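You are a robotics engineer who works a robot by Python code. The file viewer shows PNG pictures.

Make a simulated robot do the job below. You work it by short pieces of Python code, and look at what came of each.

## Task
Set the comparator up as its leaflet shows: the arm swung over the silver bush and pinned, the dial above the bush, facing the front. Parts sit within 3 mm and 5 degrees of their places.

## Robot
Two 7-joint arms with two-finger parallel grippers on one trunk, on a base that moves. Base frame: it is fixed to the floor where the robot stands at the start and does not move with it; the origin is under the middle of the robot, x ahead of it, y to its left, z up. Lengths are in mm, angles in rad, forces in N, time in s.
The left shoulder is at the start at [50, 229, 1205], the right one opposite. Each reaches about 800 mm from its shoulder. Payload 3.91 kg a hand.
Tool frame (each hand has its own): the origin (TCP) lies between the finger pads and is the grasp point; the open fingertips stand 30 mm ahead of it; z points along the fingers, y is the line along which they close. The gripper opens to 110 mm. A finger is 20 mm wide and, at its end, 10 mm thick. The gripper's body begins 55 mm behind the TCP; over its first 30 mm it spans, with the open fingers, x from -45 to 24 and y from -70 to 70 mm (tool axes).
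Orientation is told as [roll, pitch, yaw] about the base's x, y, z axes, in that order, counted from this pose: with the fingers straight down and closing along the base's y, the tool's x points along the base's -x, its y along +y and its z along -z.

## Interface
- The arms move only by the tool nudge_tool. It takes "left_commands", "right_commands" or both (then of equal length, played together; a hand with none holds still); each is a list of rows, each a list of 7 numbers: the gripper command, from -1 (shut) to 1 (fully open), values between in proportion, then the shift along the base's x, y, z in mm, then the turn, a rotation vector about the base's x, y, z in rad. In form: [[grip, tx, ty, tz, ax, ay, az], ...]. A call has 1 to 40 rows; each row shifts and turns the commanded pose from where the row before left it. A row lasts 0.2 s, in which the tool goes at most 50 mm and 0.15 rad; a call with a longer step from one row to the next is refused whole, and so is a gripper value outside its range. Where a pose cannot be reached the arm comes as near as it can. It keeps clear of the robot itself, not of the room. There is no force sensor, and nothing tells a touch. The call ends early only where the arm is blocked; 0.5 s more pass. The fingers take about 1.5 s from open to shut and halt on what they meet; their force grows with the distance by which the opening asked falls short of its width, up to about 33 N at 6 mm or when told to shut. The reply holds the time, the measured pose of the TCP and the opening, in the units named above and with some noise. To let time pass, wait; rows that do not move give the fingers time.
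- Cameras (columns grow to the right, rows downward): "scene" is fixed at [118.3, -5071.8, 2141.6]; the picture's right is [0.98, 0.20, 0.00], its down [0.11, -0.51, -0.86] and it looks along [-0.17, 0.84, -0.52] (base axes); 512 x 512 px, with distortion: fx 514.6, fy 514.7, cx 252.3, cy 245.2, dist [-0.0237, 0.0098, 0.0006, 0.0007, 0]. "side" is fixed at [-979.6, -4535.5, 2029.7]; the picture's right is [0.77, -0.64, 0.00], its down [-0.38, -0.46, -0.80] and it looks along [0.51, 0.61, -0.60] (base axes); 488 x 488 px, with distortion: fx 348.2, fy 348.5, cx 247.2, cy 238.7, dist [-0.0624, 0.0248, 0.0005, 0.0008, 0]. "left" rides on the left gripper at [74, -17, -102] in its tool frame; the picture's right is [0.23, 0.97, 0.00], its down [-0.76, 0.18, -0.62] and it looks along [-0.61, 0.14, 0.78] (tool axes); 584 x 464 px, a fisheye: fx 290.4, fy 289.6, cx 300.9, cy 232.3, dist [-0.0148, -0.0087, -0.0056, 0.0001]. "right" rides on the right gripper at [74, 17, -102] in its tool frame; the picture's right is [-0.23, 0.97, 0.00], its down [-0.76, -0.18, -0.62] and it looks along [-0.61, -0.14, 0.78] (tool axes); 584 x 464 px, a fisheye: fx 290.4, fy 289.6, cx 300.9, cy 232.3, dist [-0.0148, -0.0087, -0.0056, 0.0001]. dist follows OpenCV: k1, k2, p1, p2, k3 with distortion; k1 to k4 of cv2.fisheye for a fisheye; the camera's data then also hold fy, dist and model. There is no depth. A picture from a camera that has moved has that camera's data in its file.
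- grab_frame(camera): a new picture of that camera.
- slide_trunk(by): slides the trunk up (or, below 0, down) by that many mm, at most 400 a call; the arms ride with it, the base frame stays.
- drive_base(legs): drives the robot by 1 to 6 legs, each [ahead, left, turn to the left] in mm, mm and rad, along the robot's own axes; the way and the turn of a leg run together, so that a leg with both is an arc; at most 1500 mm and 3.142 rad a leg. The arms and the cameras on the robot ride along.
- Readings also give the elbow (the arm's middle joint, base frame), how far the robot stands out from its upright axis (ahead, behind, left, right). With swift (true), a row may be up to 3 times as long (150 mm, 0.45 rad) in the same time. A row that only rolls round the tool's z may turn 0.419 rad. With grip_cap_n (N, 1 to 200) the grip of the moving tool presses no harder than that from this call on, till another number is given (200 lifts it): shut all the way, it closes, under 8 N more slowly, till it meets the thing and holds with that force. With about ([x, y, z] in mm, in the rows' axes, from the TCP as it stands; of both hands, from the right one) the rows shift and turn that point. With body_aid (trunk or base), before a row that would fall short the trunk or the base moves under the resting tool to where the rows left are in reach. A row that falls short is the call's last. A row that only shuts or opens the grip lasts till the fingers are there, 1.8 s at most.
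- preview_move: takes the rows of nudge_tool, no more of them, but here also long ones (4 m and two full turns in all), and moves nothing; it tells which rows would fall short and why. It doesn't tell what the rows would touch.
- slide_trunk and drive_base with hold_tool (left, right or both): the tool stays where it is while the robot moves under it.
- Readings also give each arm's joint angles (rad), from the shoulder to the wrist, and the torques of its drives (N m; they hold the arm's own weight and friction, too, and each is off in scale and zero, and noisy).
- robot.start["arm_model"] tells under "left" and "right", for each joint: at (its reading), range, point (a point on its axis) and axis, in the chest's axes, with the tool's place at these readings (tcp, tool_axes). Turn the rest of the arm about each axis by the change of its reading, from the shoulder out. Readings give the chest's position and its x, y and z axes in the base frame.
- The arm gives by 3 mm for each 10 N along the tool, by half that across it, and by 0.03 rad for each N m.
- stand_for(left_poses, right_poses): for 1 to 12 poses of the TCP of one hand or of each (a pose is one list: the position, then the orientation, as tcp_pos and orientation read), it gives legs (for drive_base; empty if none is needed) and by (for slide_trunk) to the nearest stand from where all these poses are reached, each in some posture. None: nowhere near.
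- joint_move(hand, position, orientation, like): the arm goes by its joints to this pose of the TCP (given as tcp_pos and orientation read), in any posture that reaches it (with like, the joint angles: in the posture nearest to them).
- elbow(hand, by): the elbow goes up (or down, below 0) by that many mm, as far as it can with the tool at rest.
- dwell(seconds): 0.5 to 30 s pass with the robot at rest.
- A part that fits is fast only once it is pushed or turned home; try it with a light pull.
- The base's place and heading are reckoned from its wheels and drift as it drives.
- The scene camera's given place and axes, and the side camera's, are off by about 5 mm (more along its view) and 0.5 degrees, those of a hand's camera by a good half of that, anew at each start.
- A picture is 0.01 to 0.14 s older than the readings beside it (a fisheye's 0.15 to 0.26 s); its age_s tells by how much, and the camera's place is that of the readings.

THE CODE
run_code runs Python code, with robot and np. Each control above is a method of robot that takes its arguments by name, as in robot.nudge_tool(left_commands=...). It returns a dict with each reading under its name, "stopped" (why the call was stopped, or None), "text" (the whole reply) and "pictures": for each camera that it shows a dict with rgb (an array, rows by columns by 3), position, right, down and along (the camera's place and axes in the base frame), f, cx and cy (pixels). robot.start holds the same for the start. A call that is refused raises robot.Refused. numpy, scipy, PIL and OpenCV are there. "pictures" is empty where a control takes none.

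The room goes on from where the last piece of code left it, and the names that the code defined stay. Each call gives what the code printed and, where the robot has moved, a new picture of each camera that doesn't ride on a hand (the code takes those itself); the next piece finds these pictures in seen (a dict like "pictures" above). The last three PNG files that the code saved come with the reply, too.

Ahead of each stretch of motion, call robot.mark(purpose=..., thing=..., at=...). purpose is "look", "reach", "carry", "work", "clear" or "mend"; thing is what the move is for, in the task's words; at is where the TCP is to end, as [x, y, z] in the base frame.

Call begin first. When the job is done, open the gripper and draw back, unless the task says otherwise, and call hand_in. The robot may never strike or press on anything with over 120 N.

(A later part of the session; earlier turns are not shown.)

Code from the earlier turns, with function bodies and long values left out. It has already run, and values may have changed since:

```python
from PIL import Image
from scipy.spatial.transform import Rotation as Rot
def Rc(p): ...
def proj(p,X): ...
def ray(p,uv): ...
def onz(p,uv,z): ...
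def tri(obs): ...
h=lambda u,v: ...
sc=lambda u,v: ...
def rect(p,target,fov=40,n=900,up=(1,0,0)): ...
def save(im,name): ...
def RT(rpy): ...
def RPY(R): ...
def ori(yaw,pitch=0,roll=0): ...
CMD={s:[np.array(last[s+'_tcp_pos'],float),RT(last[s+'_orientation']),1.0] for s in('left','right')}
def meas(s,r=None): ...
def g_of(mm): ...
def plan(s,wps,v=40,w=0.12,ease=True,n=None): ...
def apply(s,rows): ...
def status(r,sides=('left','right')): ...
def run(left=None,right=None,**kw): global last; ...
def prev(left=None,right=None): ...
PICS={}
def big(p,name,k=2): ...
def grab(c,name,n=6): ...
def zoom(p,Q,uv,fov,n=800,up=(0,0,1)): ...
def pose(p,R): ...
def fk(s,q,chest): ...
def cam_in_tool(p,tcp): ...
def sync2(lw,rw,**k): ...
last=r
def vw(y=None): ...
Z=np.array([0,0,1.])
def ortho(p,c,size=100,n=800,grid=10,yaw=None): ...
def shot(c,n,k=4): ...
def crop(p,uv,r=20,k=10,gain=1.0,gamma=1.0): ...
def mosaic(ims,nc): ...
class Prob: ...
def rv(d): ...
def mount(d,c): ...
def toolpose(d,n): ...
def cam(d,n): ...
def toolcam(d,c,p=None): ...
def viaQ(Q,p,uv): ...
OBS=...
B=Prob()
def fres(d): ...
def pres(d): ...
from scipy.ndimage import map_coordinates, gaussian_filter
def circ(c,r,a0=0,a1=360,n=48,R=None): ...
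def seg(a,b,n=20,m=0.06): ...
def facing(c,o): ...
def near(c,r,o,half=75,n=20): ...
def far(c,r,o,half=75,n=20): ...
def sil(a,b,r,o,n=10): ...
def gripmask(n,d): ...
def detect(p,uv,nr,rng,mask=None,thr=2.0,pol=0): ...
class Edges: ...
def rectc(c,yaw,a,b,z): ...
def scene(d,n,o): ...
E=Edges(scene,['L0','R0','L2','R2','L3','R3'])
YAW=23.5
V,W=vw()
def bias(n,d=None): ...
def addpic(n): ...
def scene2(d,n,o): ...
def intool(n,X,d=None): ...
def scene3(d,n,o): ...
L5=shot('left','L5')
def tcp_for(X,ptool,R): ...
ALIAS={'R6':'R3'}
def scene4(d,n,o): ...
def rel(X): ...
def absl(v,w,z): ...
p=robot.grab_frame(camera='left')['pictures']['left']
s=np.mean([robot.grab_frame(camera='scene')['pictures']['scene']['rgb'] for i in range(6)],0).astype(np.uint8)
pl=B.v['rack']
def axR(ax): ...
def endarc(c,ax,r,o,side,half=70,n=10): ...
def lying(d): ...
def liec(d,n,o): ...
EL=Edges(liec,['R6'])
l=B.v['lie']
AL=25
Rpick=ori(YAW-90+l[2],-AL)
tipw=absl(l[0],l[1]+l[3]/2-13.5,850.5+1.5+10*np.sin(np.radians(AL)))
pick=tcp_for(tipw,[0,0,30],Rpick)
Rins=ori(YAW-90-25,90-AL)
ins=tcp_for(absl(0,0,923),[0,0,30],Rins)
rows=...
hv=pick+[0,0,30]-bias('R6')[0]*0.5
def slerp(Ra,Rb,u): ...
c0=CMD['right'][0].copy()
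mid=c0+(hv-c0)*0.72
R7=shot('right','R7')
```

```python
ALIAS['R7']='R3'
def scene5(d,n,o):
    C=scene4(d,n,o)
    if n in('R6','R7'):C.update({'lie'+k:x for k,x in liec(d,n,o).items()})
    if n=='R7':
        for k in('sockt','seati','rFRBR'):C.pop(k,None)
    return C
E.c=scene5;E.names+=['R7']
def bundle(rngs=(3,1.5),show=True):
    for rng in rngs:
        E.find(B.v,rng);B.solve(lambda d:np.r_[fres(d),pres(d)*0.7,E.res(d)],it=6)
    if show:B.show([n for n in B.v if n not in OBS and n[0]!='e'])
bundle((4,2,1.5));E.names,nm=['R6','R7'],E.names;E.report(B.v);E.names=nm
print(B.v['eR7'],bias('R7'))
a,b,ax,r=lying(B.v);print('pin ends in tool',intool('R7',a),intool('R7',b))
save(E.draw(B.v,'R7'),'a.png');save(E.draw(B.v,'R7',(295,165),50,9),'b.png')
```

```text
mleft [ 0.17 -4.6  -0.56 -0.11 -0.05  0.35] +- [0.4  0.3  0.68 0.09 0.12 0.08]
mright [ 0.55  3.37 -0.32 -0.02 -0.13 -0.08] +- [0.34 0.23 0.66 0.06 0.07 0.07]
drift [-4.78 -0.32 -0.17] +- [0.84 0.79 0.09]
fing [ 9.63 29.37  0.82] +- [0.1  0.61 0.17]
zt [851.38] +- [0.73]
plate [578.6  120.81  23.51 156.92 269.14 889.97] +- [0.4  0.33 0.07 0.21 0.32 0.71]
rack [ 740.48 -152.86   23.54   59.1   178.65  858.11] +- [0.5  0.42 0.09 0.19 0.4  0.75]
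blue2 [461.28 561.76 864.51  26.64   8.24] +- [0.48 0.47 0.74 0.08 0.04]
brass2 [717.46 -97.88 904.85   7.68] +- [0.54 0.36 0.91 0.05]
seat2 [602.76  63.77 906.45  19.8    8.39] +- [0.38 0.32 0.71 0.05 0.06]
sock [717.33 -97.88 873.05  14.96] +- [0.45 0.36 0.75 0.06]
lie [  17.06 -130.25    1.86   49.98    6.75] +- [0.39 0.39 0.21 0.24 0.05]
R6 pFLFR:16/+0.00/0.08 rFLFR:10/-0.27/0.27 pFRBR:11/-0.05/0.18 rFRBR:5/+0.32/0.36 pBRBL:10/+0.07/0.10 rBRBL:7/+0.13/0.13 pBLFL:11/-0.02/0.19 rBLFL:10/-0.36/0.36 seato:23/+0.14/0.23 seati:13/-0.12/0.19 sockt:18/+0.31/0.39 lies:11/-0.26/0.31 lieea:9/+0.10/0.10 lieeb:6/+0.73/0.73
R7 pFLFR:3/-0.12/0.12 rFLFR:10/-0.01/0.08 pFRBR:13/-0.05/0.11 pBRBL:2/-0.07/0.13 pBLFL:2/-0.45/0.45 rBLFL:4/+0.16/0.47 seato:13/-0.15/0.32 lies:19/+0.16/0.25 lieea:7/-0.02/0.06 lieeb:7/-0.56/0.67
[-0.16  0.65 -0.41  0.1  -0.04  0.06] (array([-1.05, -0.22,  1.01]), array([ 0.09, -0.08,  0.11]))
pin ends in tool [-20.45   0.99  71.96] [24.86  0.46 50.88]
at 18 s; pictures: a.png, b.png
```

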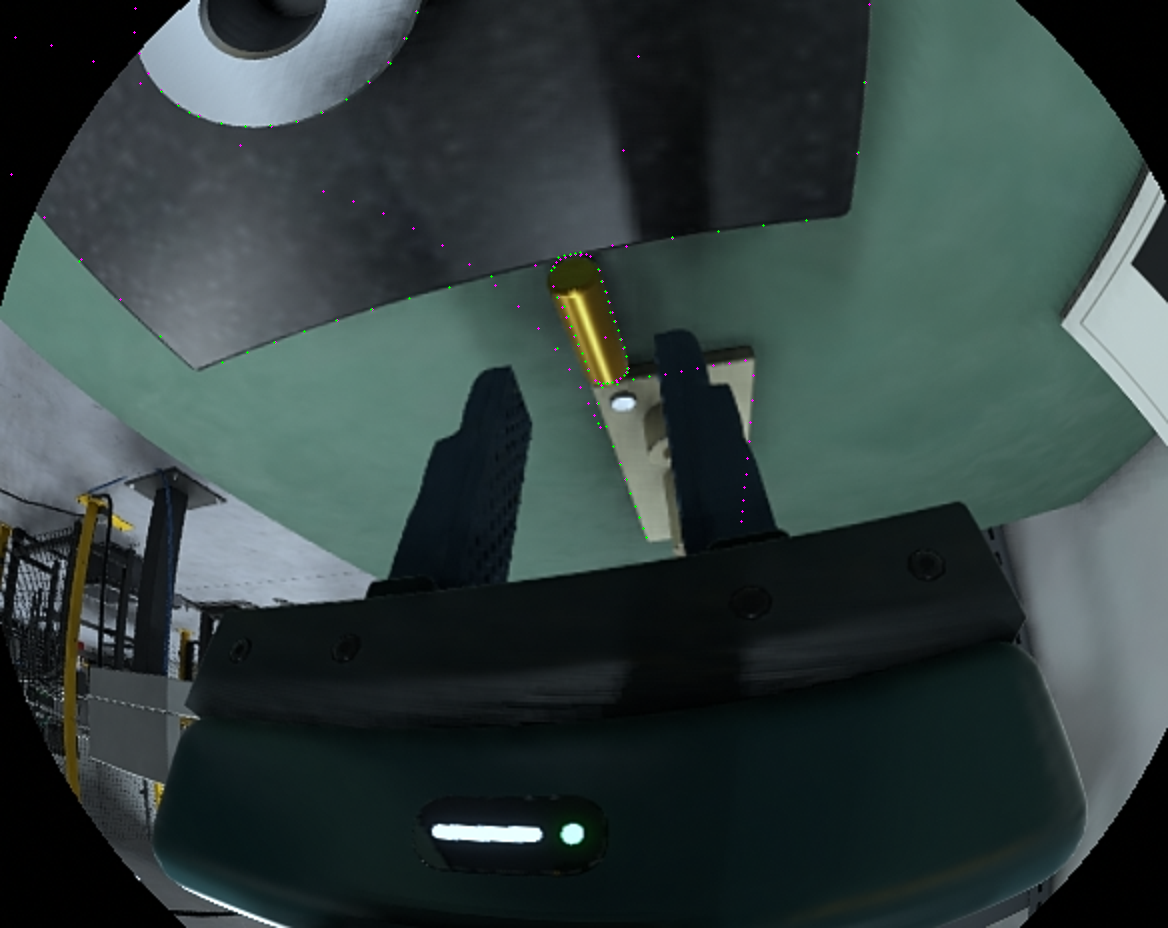

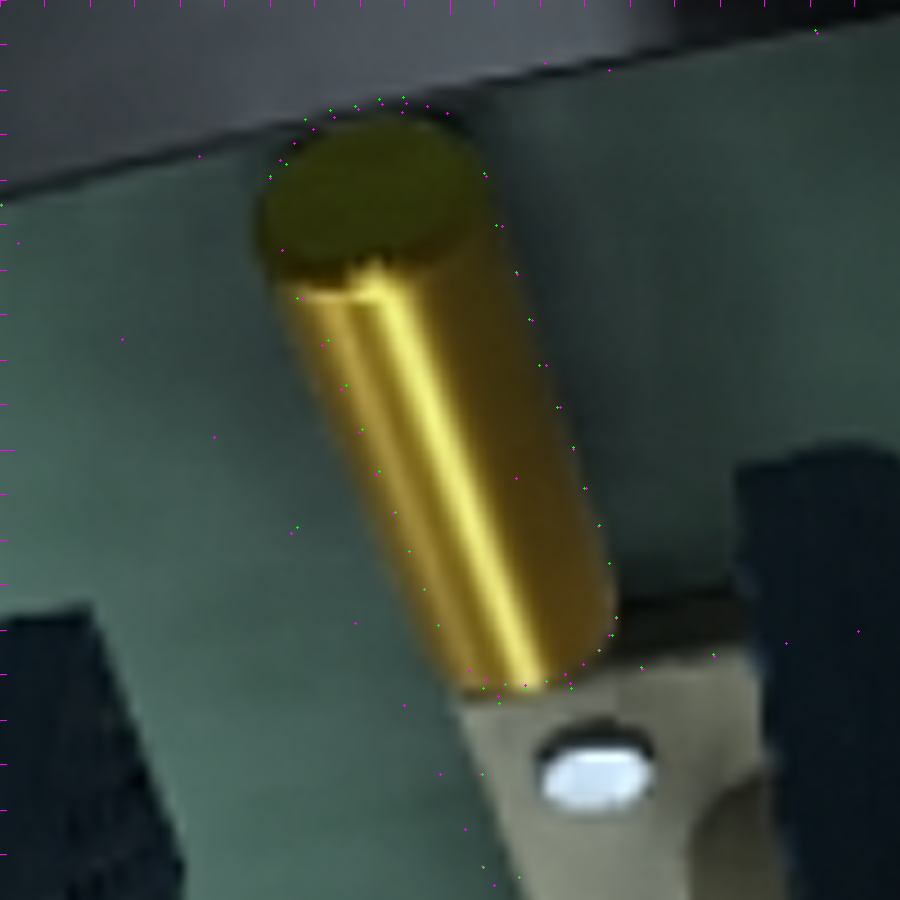

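```python
FEAT={'brass':lambda I:150*np.clip((I[...,0]-I[...,2])/(I[...,0]+I[...,2]+12),-0.15,0.3),
      'blue':lambda I:150*np.clip((I[...,2]-I[...,1])/(I[...,2]+I[...,1]+8),-0.05,0.25),
      'red':lambda I:150*np.clip((I[...,0]-I[...,1])/(I[...,0]+I[...,1]+8),-0.05,0.4),
      'yel':lambda I:150*np.clip((I[...,0]-I[...,2])/(I[...,0]+I[...,2]+12),-0.1,0.6)}
def fpic(p,k):
    if k is None:return p
    if 'F'+k not in p:
        f=FEAT[k](p['rgb'].astype(float));p['F'+k]={'rgb':p['rgb'],'sm':np.repeat(gaussian_filter(f,0.6)[...,None],3,2)}
    return p['F'+k]
def find(s,d,rng=2):
    s.o={}
    for n in s.names:
        q=s.cam(d,n);m=gripmask(n,d);s.o[n]={}
        for k,cv in s.c(d,n,q['position']).items():
            P,T=cv[:2];op=cv[2] if len(cv)>2 else {}
            uv=proj(q,P);t=proj(q,P+T*0.1)-uv;t/=np.linalg.norm(t,axis=1)[:,None];nr=np.stack([-t[:,1],t[:,0]],1)
            e,ok=detect(fpic(PICS[n],op.get('f')),uv,nr,min(rng,op.get('rng',9)),None if op.get('nomask') else m,op.get('thr',2),op.get('pol',0))
            if 'keep' in op:ok&=op['keep'](uv)
            s.o[n][k]=(e,nr,ok,op.get('w',1))
Edges.find=find
def liec(d,n,o):
    a,b,ax,r=lying(d);f=({'f':'brass','thr':5},)
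    C={'s':sil(a+4*ax,b-4*ax,r,o,10)+f,'ea':endarc(a+1.2*ax,ax,r,o,1,60)}
    if n=='R6':C['eb']=endarc(b-1.2*ax,ax,r,o,-1,60)+f
    return C
def scene5(d,n,o):
    C=scene4(d,n,o)
    if n in('R6','R7'):C.update({'lie'+k:x for k,x in liec(d,n,o).items()})
    if n=='R7':
        for k in('sockt','seati','rFRBR','rFLFR','pBLFL'):C.pop(k,None)
        pl=d['plate'];T=rectc(pl,*pl[2:]);rk=rectc(d['rack'],*d['rack'][2:])
        C['pFLFR']=seg(T['FR'],T['FR']+(T['FL']-T['FR'])*0.25,10);C['pBRBL']=seg(T['BR'],T['BR']+(T['BL']-T['BR'])*0.25,10)
        C['rFLFR']=seg(rk['FL'],rk['FR'],12)
    return C
E.c=scene5
B.add('lie',[17,-130.3,1.1,47.5,7.5],[5,5,5,1,0.1])
bundle((3,2,1.5));E.names,nm=['R6','R7'],E.names;E.report(B.v);E.names=nm
print(B.v['eR7'],bias('R7'))
a,b,ax,r=lying(B.v);print('pin ends in tool',intool('R7',a),intool('R7',b))
save(E.draw(B.v,'R7',(295,165),50,9),'b.png')
```

```text
mleft [ 0.21 -4.59 -0.46 -0.11 -0.08  0.35] +- [0.4  0.3  0.68 0.09 0.12 0.08]
mright [ 0.78  3.46 -0.1   0.   -0.24 -0.06] +- [0.34 0.23 0.66 0.06 0.07 0.07]
drift [-5.07 -0.3  -0.17] +- [0.84 0.79 0.09]
fing [ 9.63 29.39  0.81] +- [0.1  0.61 0.17]
zt [851.29] +- [0.73]
plate [578.64 120.79  23.48 156.94 269.09 890.  ] +- [0.4  0.33 0.07 0.21 0.32 0.71]
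rack [ 740.42 -152.77   23.5    59.04  178.37  858.51] +- [0.5  0.42 0.09 0.19 0.4  0.75]
blue2 [461.38 561.81 864.41  26.66   8.24] +- [0.48 0.47 0.73 0.08 0.04]
brass2 [717.35 -97.86 905.12   7.66] +- [0.55 0.36 0.91 0.05]
seat2 [602.94  63.84 906.09  19.83   8.4 ] +- [0.39 0.32 0.72 0.05 0.06]
sock [717.26 -97.86 873.34  14.93] +- [0.45 0.36 0.75 0.06]
lie [  16.35 -130.48    1.71   47.04    7.61] +- [0.39 0.39 0.2  0.24 0.04]
R6 pFLFR:16/-0.00/0.10 rFLFR:10/-0.33/0.33 pFRBR:11/-0.12/0.23 rFRBR:5/+0.17/0.21 pBRBL:10/-0.02/0.06 rBRBL:7/+0.08/0.09 pBLFL:11/+0.02/0.12 rBLFL:10/-0.39/0.39 seato:23/+0.08/0.22 seati:13/-0.14/0.22 sockt:17/+0.34/0.41 lies:20/-0.17/0.18 lieea:8/+0.06/0.10 lieeb:10/+0.08/0.49
R7 pFLFR:9/+0.32/0.65 pFRBR:13/+0.10/0.19 pBRBL:7/+0.06/0.23 rBLFL:4/+0.25/0.47 seato:13/-0.08/0.14 lies:20/+0.06/0.10 lieea:8/-0.06/0.43 rFLFR:12/-0.01/0.10
[-0.09  0.56 -0.42 -0.04 -0.18  0.07] (array([-0.98, -0.31,  1.  ]), array([-0.04, -0.22,  0.12]))
pin ends in tool [-19.32   0.1   70.75] [23.26 -0.27 50.77]
at 18 s; pictures: b.png
```

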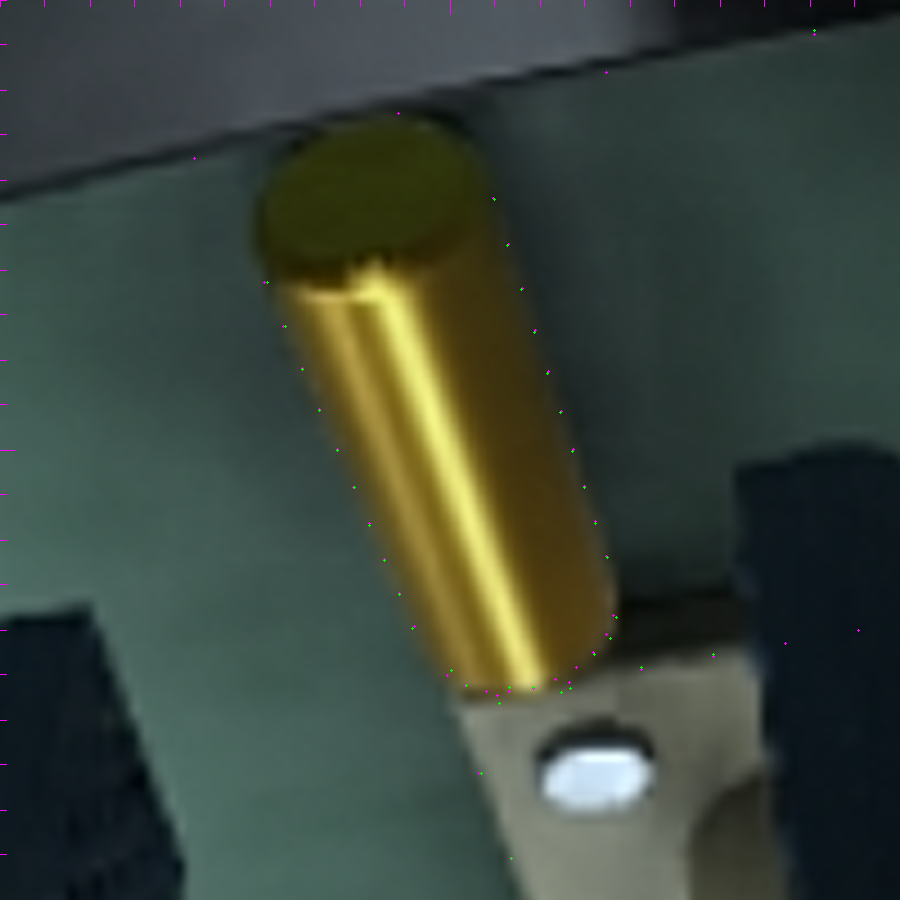

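```python
pt,Rt=toolpose(B.v,'R7');cor=pt+Rt@np.array([10,0,30.]);print(rel(cor),rel(b))
dz=B.v['zt'][0]+1.0-cor[2];dw=(rel(b)[1]-5.5)-rel(cor)[1];print(dz,dw)
c0=CMD['right'][0].copy();t=c0+dz*Z+dw*W
robot.mark(purpose='mend',thing='brass pin',at=t.tolist())
run(right=plan('right',[(t,None,g_of(30))],v=10))
R8=shot('right','R8');addpic('R8')
print(bias('R8'),rel(toolpose(B.v,'R8')[0]+toolpose(B.v,'R8')[1]@np.array([10,0,30.])))
save(crop(R8,(295,185),60,8,1.2,0.8),'a.png');big(R8,'b.png')
```

```text
[  15.91 -110.16  883.34] [  15.65 -106.98  858.9 ]
-31.053397252841705 -2.3211413844618534
t 19.4 stopped None
right pos [662.8 -28.7 881.9] rpy [  0.11 -25.04 -65.15] open 30.0 | err [ 0.88  0.37 -0.79] [ 0.01 -0.11  0.26]
   q [1.56, 0.72, -2.06, 1.89, -1.92, 1.51, -0.35] tq [9.41, -0.67, 6.44, 1.68, -0.1, 0.18, -0.02] elbow [618.4, -223.1, 1193.8]
R8 cam in tool [  73.47   17.77 -102.6 ] in cmd [  73.91   18.1  -101.89]
(array([ 1.25,  0.4 , -0.07]), array([ 0.02, -0.05,  0.07])) [  18.17 -112.65  851.21]
at 19 s; pictures: scene, side, a.png, b.png
```

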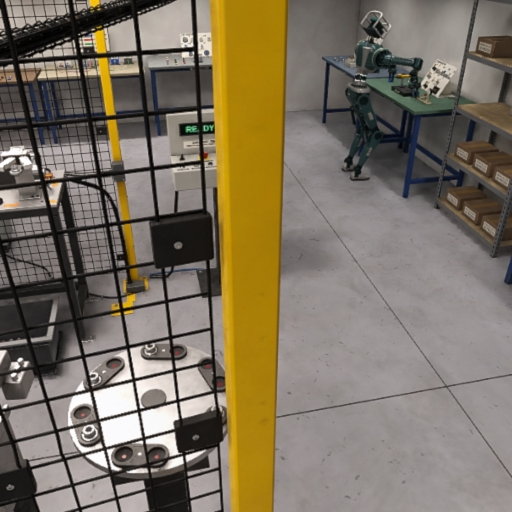

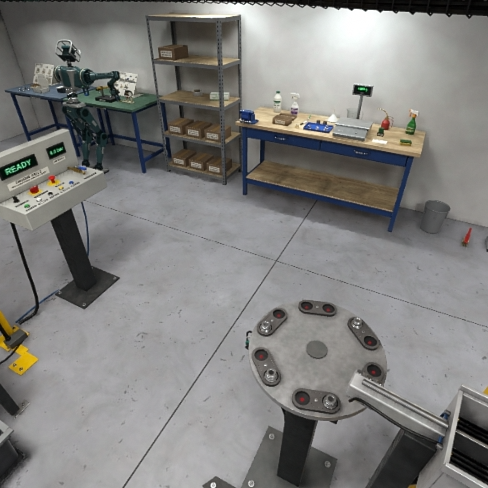

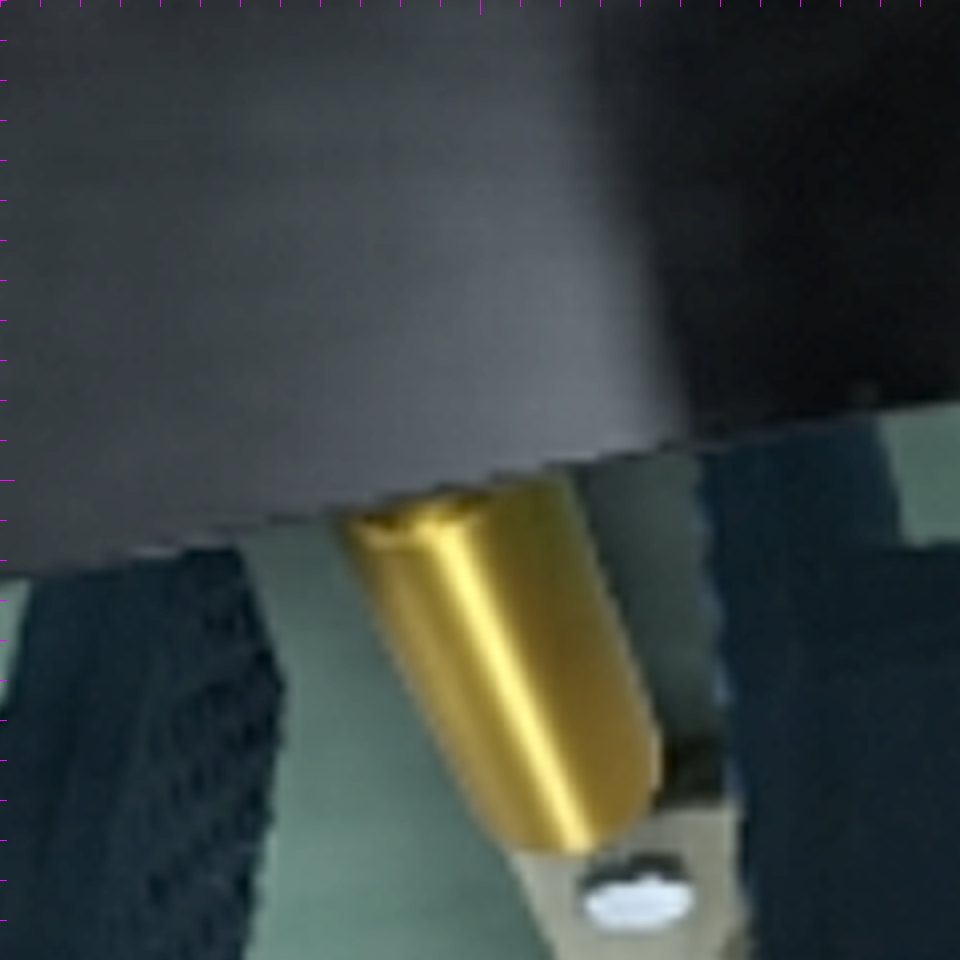

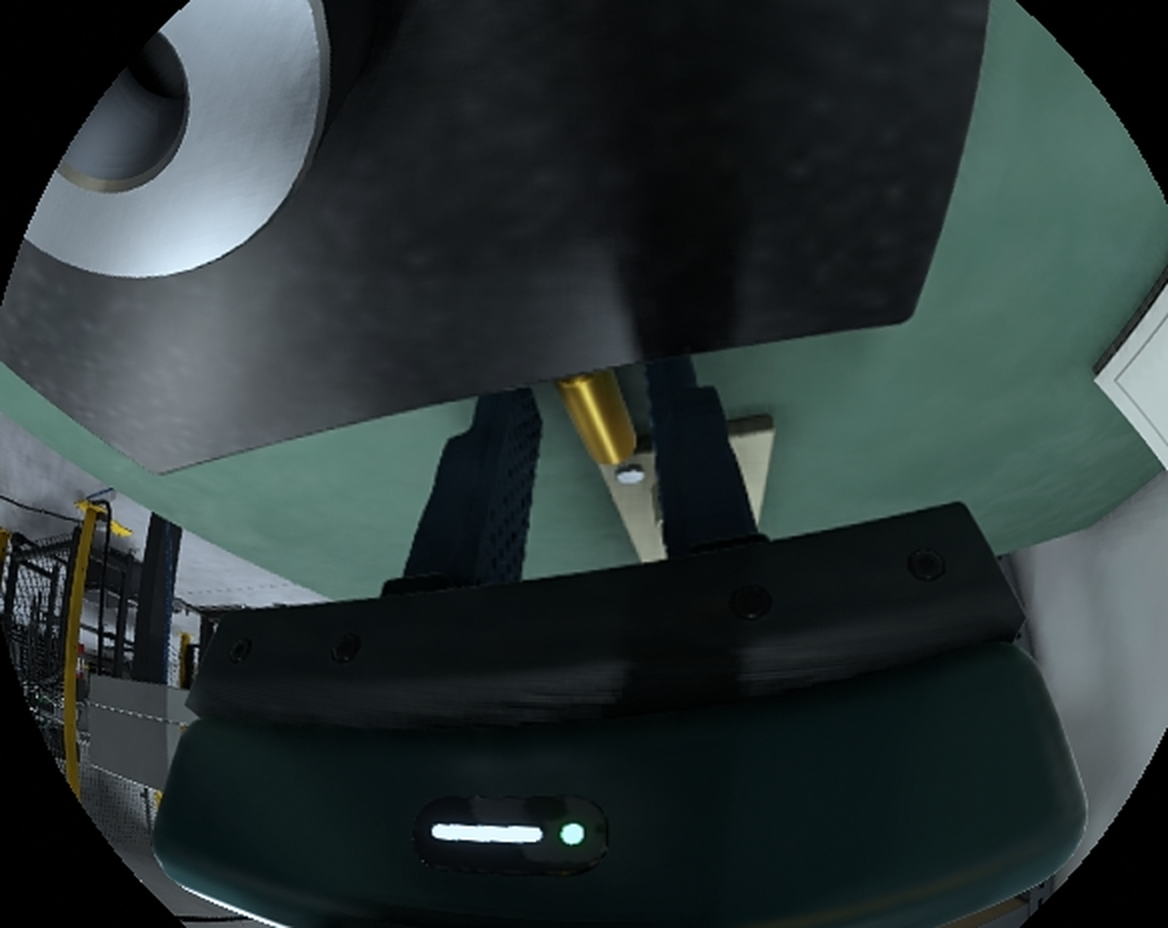

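```python
def scene6(d,n,o):
    if n=='R8':
        C=scene5(d,'R7',o);s=d['seat2'];a,b,ax,r=lying(d)
        C['lies']=sil(a+4*ax,a+30*ax,r,o,10)+({'f':'brass','thr':5,'nomask':1},)
        C['seato']=far(s[:3],s[3],o,70,20);C['seato'][0][:]=C['seato'][0]
        C['rFLFR']=tuple(x[1:] for x in C['rFLFR'])
        return C
    return scene5(d,n,o)
E.c=scene6;E.names+=['R8']
for rng in(5,3,1.5):
    E1=Edges(scene6,['R8']);E1.find(B.v,rng);B.solve(E1.res,['eR8'])
bundle((1.5,));E1.find(B.v,1.5);E1.report(B.v);print(B.v['eR8'],bias('R8'))
a,b,ax,r=lying(B.v);pa8,pb8=intool('R8',a),intool('R8',b);print('pin ends in tool',pa8,pb8)
pt,Rt=toolpose(B.v,'R8');print('corner',rel(pt+Rt@np.array([10,0,30.])))
robot.mark(purpose='mend',thing='brass pin',at=(CMD['right'][0]+[0,0,45]).tolist())
run(right=[[-1,0,0,0,0,0,0],[-1,0,0,0,0,0,0]])
R9=shot('right','R9');addpic('R9')
if 12<last['right_opening']<16:
    run(right=[[-1,0,0,z,0,0,0] for z in(2,5,9,11,11,7)])
    R10=shot('right','R10');addpic('R10')
    save(np.hstack([crop(R9,(295,200),55,8,1.2,0.8),crop(R10,(295,200),55,8,1.2,0.8)]),'a.png')
```

```text
mleft [ 0.03 -4.57 -0.16 -0.11 -0.09  0.34] +- [0.39 0.3  0.64 0.09 0.12 0.08]
mright [ 0.62  3.41  0.23  0.   -0.28 -0.05] +- [0.31 0.22 0.61 0.05 0.07 0.07]
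drift [-5.18 -0.24 -0.17] +- [0.84 0.78 0.09]
fing [ 9.6  29.31  0.69] +- [0.1  0.6  0.16]
zt [850.76] +- [0.67]
plate [578.99 120.89  23.5  157.02 269.13 889.59] +- [0.35 0.32 0.07 0.21 0.32 0.65]
rack [ 740.91 -152.76   23.51   59.07  178.47  858.08] +- [0.43 0.41 0.09 0.18 0.38 0.69]
blue2 [461.61 562.06 863.9   26.69   8.25] +- [0.47 0.45 0.68 0.08 0.04]
brass2 [717.82 -97.82 904.67   7.65] +- [0.5  0.34 0.87 0.05]
seat2 [603.3   63.89 905.72  19.83   8.41] +- [0.34 0.31 0.66 0.05 0.06]
sock [717.73 -97.81 872.88  14.94] +- [0.4  0.34 0.68 0.06]
lie [  16.78 -130.59    1.72   46.95    7.65] +- [0.33 0.38 0.17 0.23 0.03]
R8 pFLFR:7/+0.03/0.27 pFRBR:11/+0.13/0.16 pBRBL:9/-0.09/0.12 rBLFL:2/+0.49/0.67 seato:8/-0.04/0.06 lies:20/-0.13/0.27 lieea:10/-0.00/0.12 rFLFR:6/-0.02/0.08
[-0.79 -0.56  0.69 -0.06 -0.02 -0.09] (array([ 0.46, -0.17,  0.62]), array([-0.04, -0.07, -0.02]))
pin ends in tool [-30.04  -0.53  41.54] [12.48 -1.02 21.65]
corner [  17.21 -112.89  851.9 ]
t 20.4 stopped None
right pos [662.8 -28.7 881.9] rpy [  0.11 -25.04 -65.15] open 13.9 | err [ 0.88  0.37 -0.79] [ 0.01 -0.11  0.26]
   q [1.56, 0.72, -2.06, 1.89, -1.92, 1.51, -0.35] tq [9.65, -0.22, 6.09, 1.49, -0.15, 0.14, 0.04] elbow [618.4, -223.1, 1193.8]
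R9 cam in tool [  73.51   17.77 -102.51] in cmd [  73.95   18.1  -101.8 ]
t 22.0 stopped None
right pos [662.5 -30.6 926.9] rpy [  0.06 -24.98 -65.26] open 13.9 | err [ 0.58 -1.53 -0.79] [ 0.04 -0.04  0.12]
   q [1.64, 0.77, -2.02, 1.96, -1.85, 1.59, -0.38] tq [9.91, -0.75, 6.73, 1.2, -0.14, 0.27, 0.1] elbow [618.7, -235.8, 1214.6]
R10 cam in tool [  74.64   17.82 -102.27] in cmd [  73.49   17.41 -100.92]
at 22 s; pictures: scene, side, a.png
```

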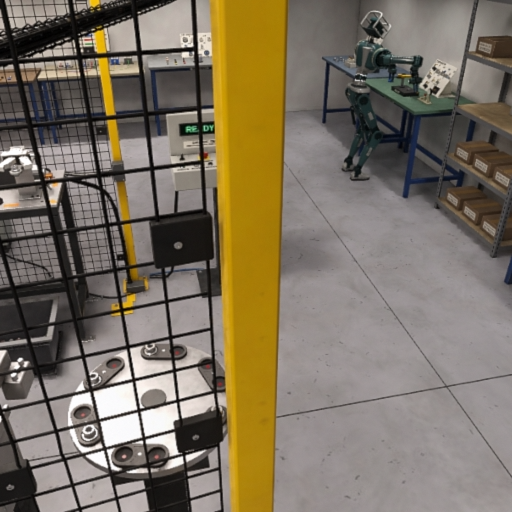

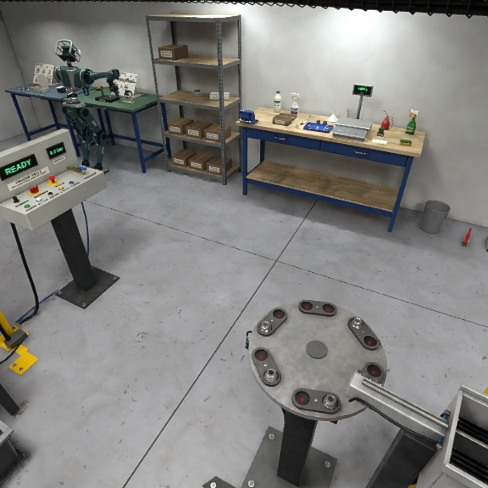

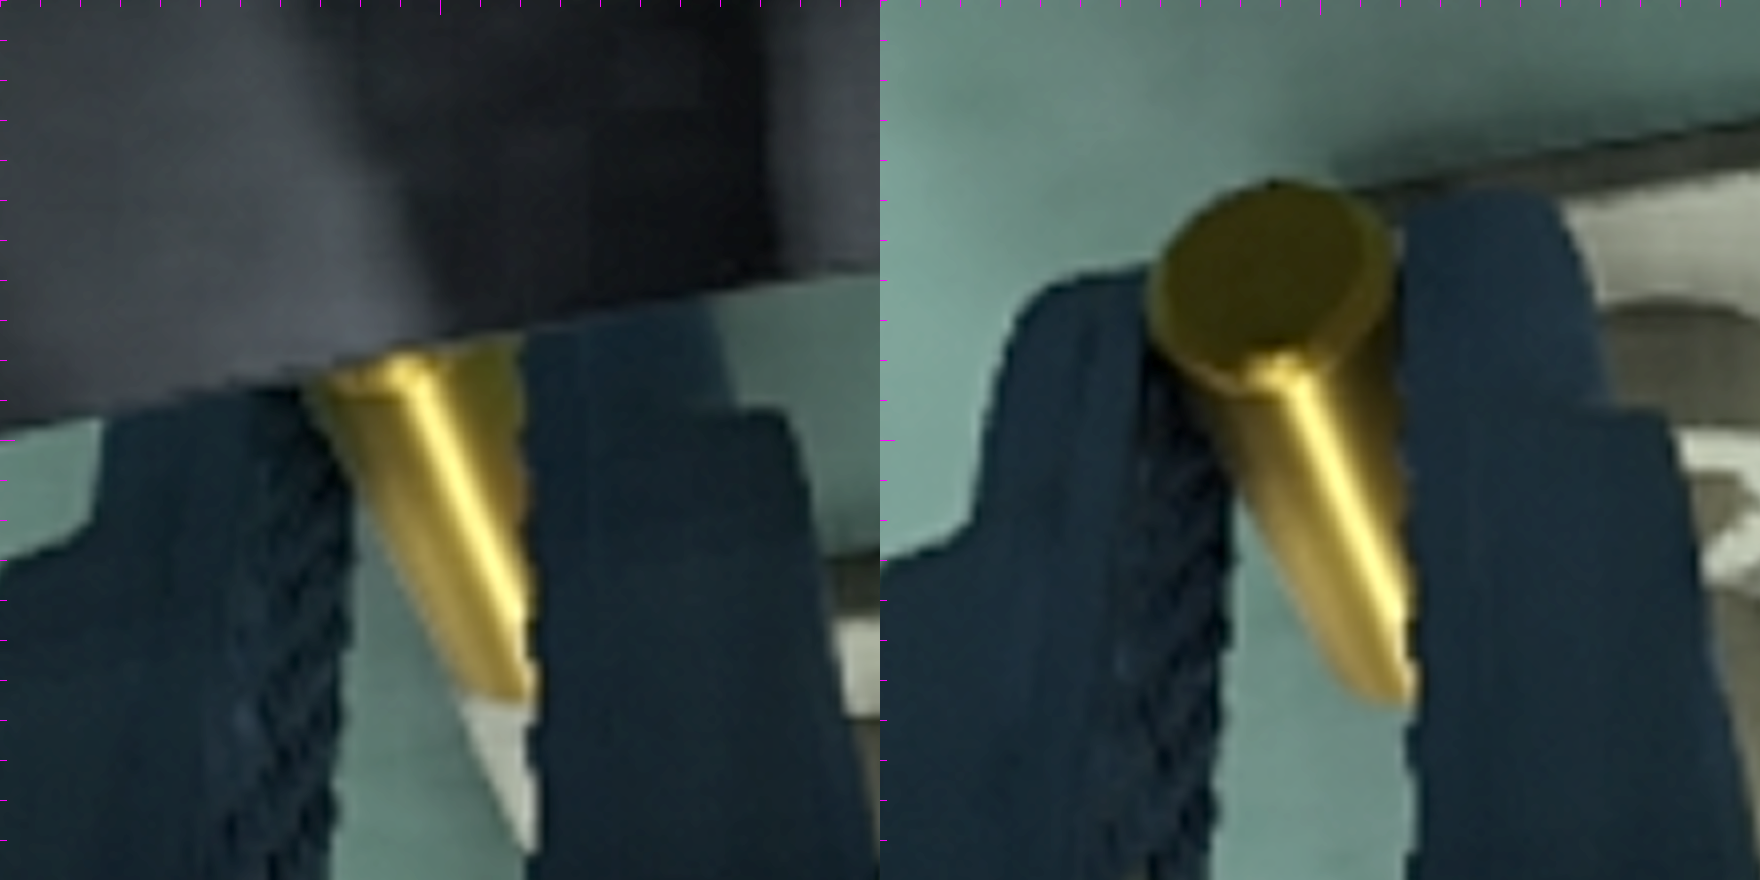

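```python
tcam=lambda d,n:toolcam(d,PICS[n]['cam'],PICS[n])
B.add('hp',[pb8[0],0,pb8[2],64.9],[1.0,0.3,0.6,2])
def heldpin(d):
    x,y,z,an=d['hp'];ax=np.array([-np.sin(np.radians(an)),0,np.cos(np.radians(an))]);b=np.array([x,y,z]);return b+ax*47,b,ax
def hpc(d,n,o):
    a,b,ax=heldpin(d);r=7.6;f={'f':'brass','thr':5,'nomask':1,'keep':lambda uv:uv[:,0]<303.5}
    return {'s':sil(b+14*ax,a-3*ax,r,o,10)+(f,),'ea':endarc(a-1.2*ax,ax,r,o,1,75,20)+(f,),'eb':endarc(b+1.2*ax,ax,r,o,-1,80,16)+(f,)}
EH=Edges(hpc,['R10'],tcam)
for rng in(3,1.5):EH.find(B.v,rng);B.solve(EH.res,['hp'])
B.show();EH.report(B.v);save(EH.draw(B.v,'R10',(295,200),45,10),'a.png')
a,b,ax=heldpin(B.v);print(a,b)
Rins=ori(YAW-90-25,B.v['hp'][3]);print(Rins@ax)
hv=tcp_for(np.r_[B.v['seat2'][:2],B.v['seat2'][2]+12],a,Rins)
c0=CMD['right'][0].copy();Ra=CMD['right'][1]
wp=[(c0+0.25*(hv-c0)*[1,1,0]+[0,0,40],slerp(Ra,Rins,0.3),-1),(c0+0.8*(hv-c0)*[1,1,0]+[0,0,58],slerp(Ra,Rins,0.8),-1),(hv,Rins,-1)]
print([rel(x[0]+x[1]@a) for x in wp])
rows=plan('right',wp,v=25,w=0.11);print(len(rows))
robot.mark(purpose='carry',thing='brass pin',at=hv.tolist())
run(right=rows)
R11=shot('right','R11');addpic('R11');big(R11,'b.png');save(crop(R11,(295,215),70,7,1.2,0.8),'c.png')
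```

```text
hp [11.57 -0.08 21.26 64.97] +- [0.23 0.11 0.53 0.3 ]
R10 s:10/+0.10/0.13 ea:6/+0.04/0.07 eb:16/+0.04/0.11
[-31.02  -0.08  41.15] [11.57 -0.08 21.26]
[ 0. -0. -1.]
[array([  10.06, -117.1 ,  925.7 ]), array([  1.2 , -32.04, 935.05]), array([  0.06,  -0.27, 917.72])]
17
t 25.9 stopped None
right pos [604.   38.6 962. ] rpy [ -0.06  64.97 -91.21] open 13.9 | err [ 1.26 -1.14 -1.24] [0.01 0.02 0.34]
   q [1.0, 1.37, -1.57, 2.15, -0.64, 0.27, -1.48] tq [5.79, 4.59, 6.26, 3.9, 0.18, -0.16, 0.1] elbow [499.6, -388.7, 1165.2]
R11 cam in tool [  71.79   17.25 -103.67] in cmd [  70.23   18.95 -104.06]
at 26 s; pictures: scene, side, a.png, b.png, c.png
```

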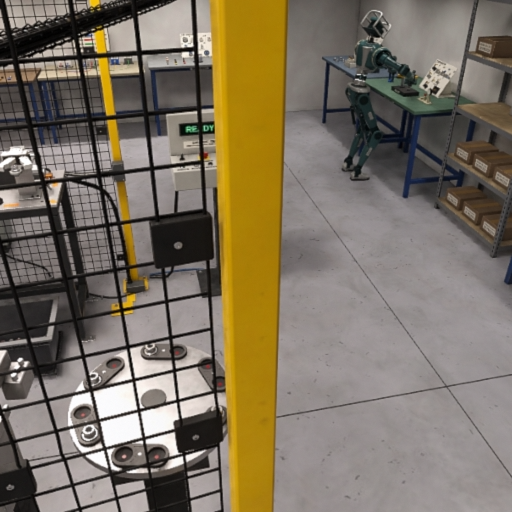

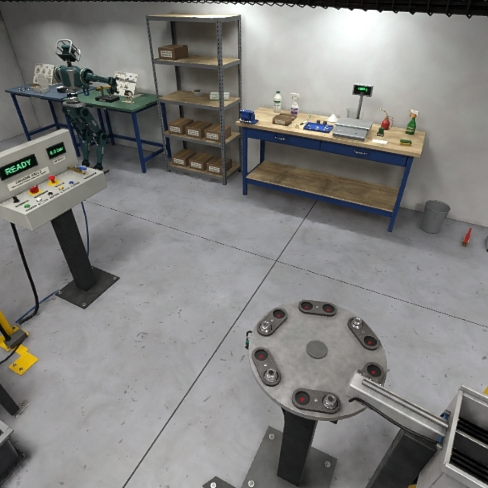

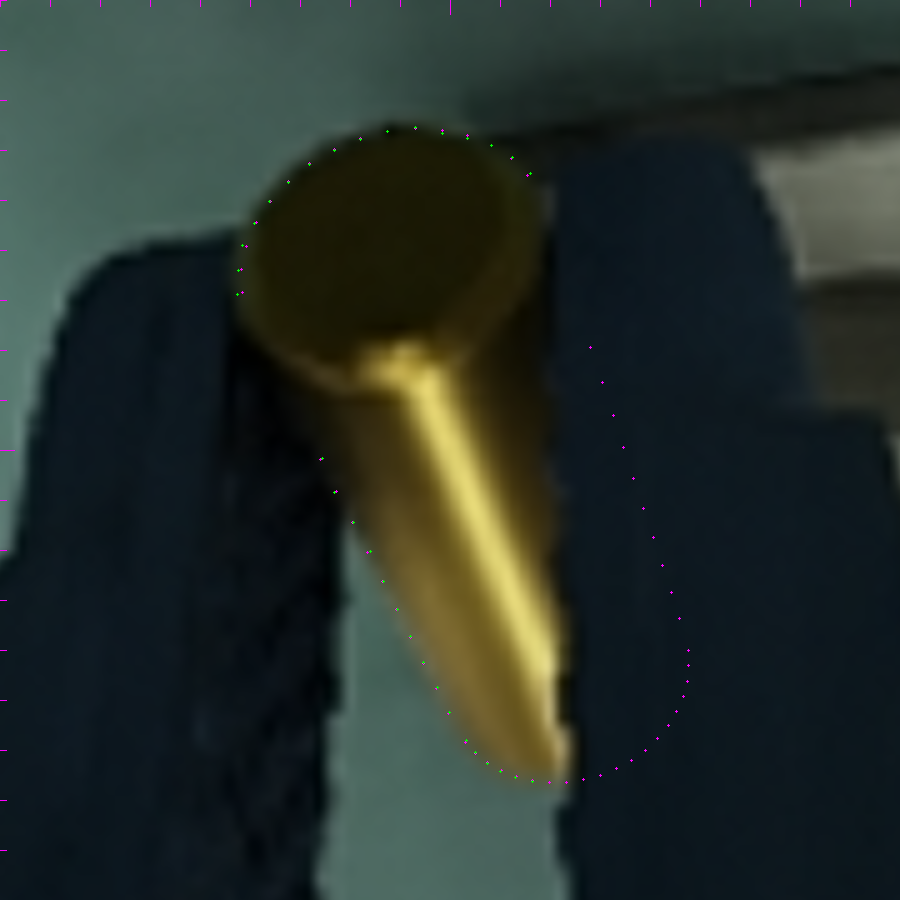

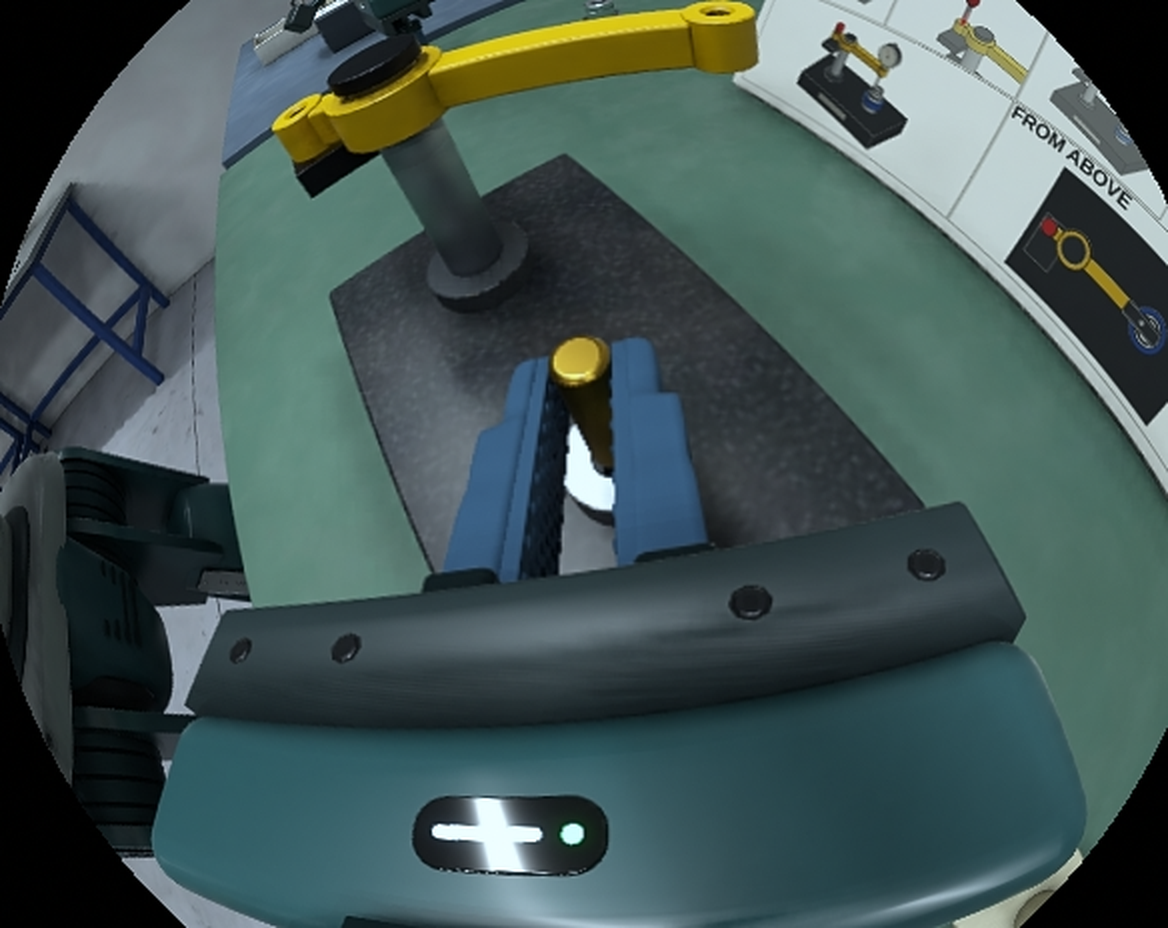

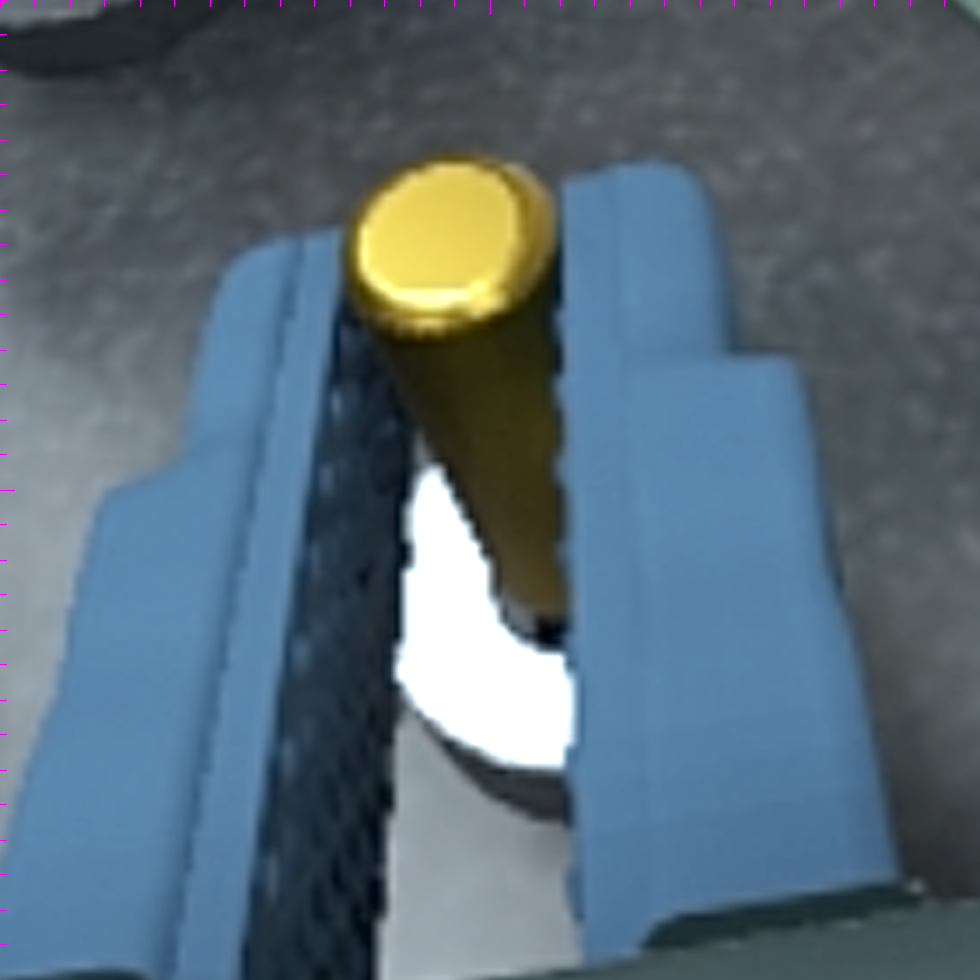

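```python
for n in B.v:
    if n[0]=='e':B.sig[n]=np.array([1.1,1.1,1.1,.12,.12,.12])
def addpic(n):B.add('e'+n,np.zeros(6),[1.1,1.1,1.1,.12,.12,.12])
B.add('col',[*B.v['colcap'][:2],15,27,900],[3,3,5,5,5])
def colc(d,o):
    c=d['col'];P=lambda z:np.r_[c[:2],z]
    return {'shaft':sil(P(915),P(955),c[2],o,8),'flb':near(P(d['plate'][5]),c[3],o,70,12)+({'w':.6},),'flt':near(P(c[4]),c[3],o,80,12),'shb':near(P(c[4]),c[2],o,70,8)+({'w':.6},)}
def platec(d,o):
    C={};pl=d['plate'];T=rectc(pl,*pl[2:])
    for a,b in(('FL','FR'),('FR','BR'),('BR','BL'),('BL','FL')):C['p'+a+b]=seg(T[a],T[b],24,0.03)
    return C
def scene7(d,n,o):
    if n in('R11','R12','R13'):
        C=platec(d,o);C.pop('pFRBR');C.update(colc(d,o));s=d['seat2']
        T=C['pBLFL'];C['pBLFL']=(T[0][np.r_[0:6,18:24]],T[1][:12])
        kp={'nomask':1,'keep':lambda uv:(uv[:,0]<304.5)&(uv[:,0]>285)}
        C['seato']=near(s[:3],s[3],o,50,40)+(kp,);C['seatb']=near(np.r_[s[:2],d['plate'][5]],s[3]+0.3,o,50,40)+(kp,)
        return C
    C=scene6(d,n,o)
    if n in('R6','R2'):C.update(colc(d,o))
    return C
E.c=scene7
E1=Edges(scene7,['R6','R11'])
for rng in(6,4,2):E1.find(B.v,rng);B.solve(E1.res,['eR11','col'])
B.show();E1.report(B.v)
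save(E1.draw(B.v,'R11'),'a.png');save(E1.draw(B.v,'R6',(480,140),60,8,0.7),'b.png');save(E1.draw(B.v,'R11',(240,110),60,8,0.7),'c.png')
```

```text
eR11 [-0.21  0.16  1.07  0.43  0.01 -0.12] +- [0.22 0.12 0.26 0.07 0.08 0.05]
col [550.46 186.09  14.02  26.21 900.79] +- [0.06 0.2  0.06 0.13 0.22]
R6 pFLFR:15/-0.00/0.11 rFLFR:10/-0.33/0.33 pFRBR:13/+0.20/0.22 rFRBR:5/+0.22/0.26 pBRBL:10/-0.01/0.07 rBRBL:7/+0.10/0.11 pBLFL:12/+0.03/0.18 rBLFL:10/-0.41/0.41 seato:23/+0.08/0.22 seati:13/-0.14/0.19 sockt:13/+0.42/0.42 lies:20/-0.13/0.14 lieea:8/+0.01/0.08 lieeb:10/+0.09/0.50 shaft:16/-0.11/0.17 flb:9/-0.08/0.09 flt:12/+0.22/0.32 shb:8/+0.42/0.42
R11 pFLFR:14/-0.74/0.74 pBRBL:24/-0.12/0.21 pBLFL:12/+0.40/0.40 shaft:14/+0.02/0.08 flb:8/-0.32/0.35 flt:12/-0.03/0.26 shb:8/+0.21/0.21 seato:10/+0.11/0.21 seatb:6/+0.54/0.54
at 26 s; pictures: a.png, b.png, c.png
```

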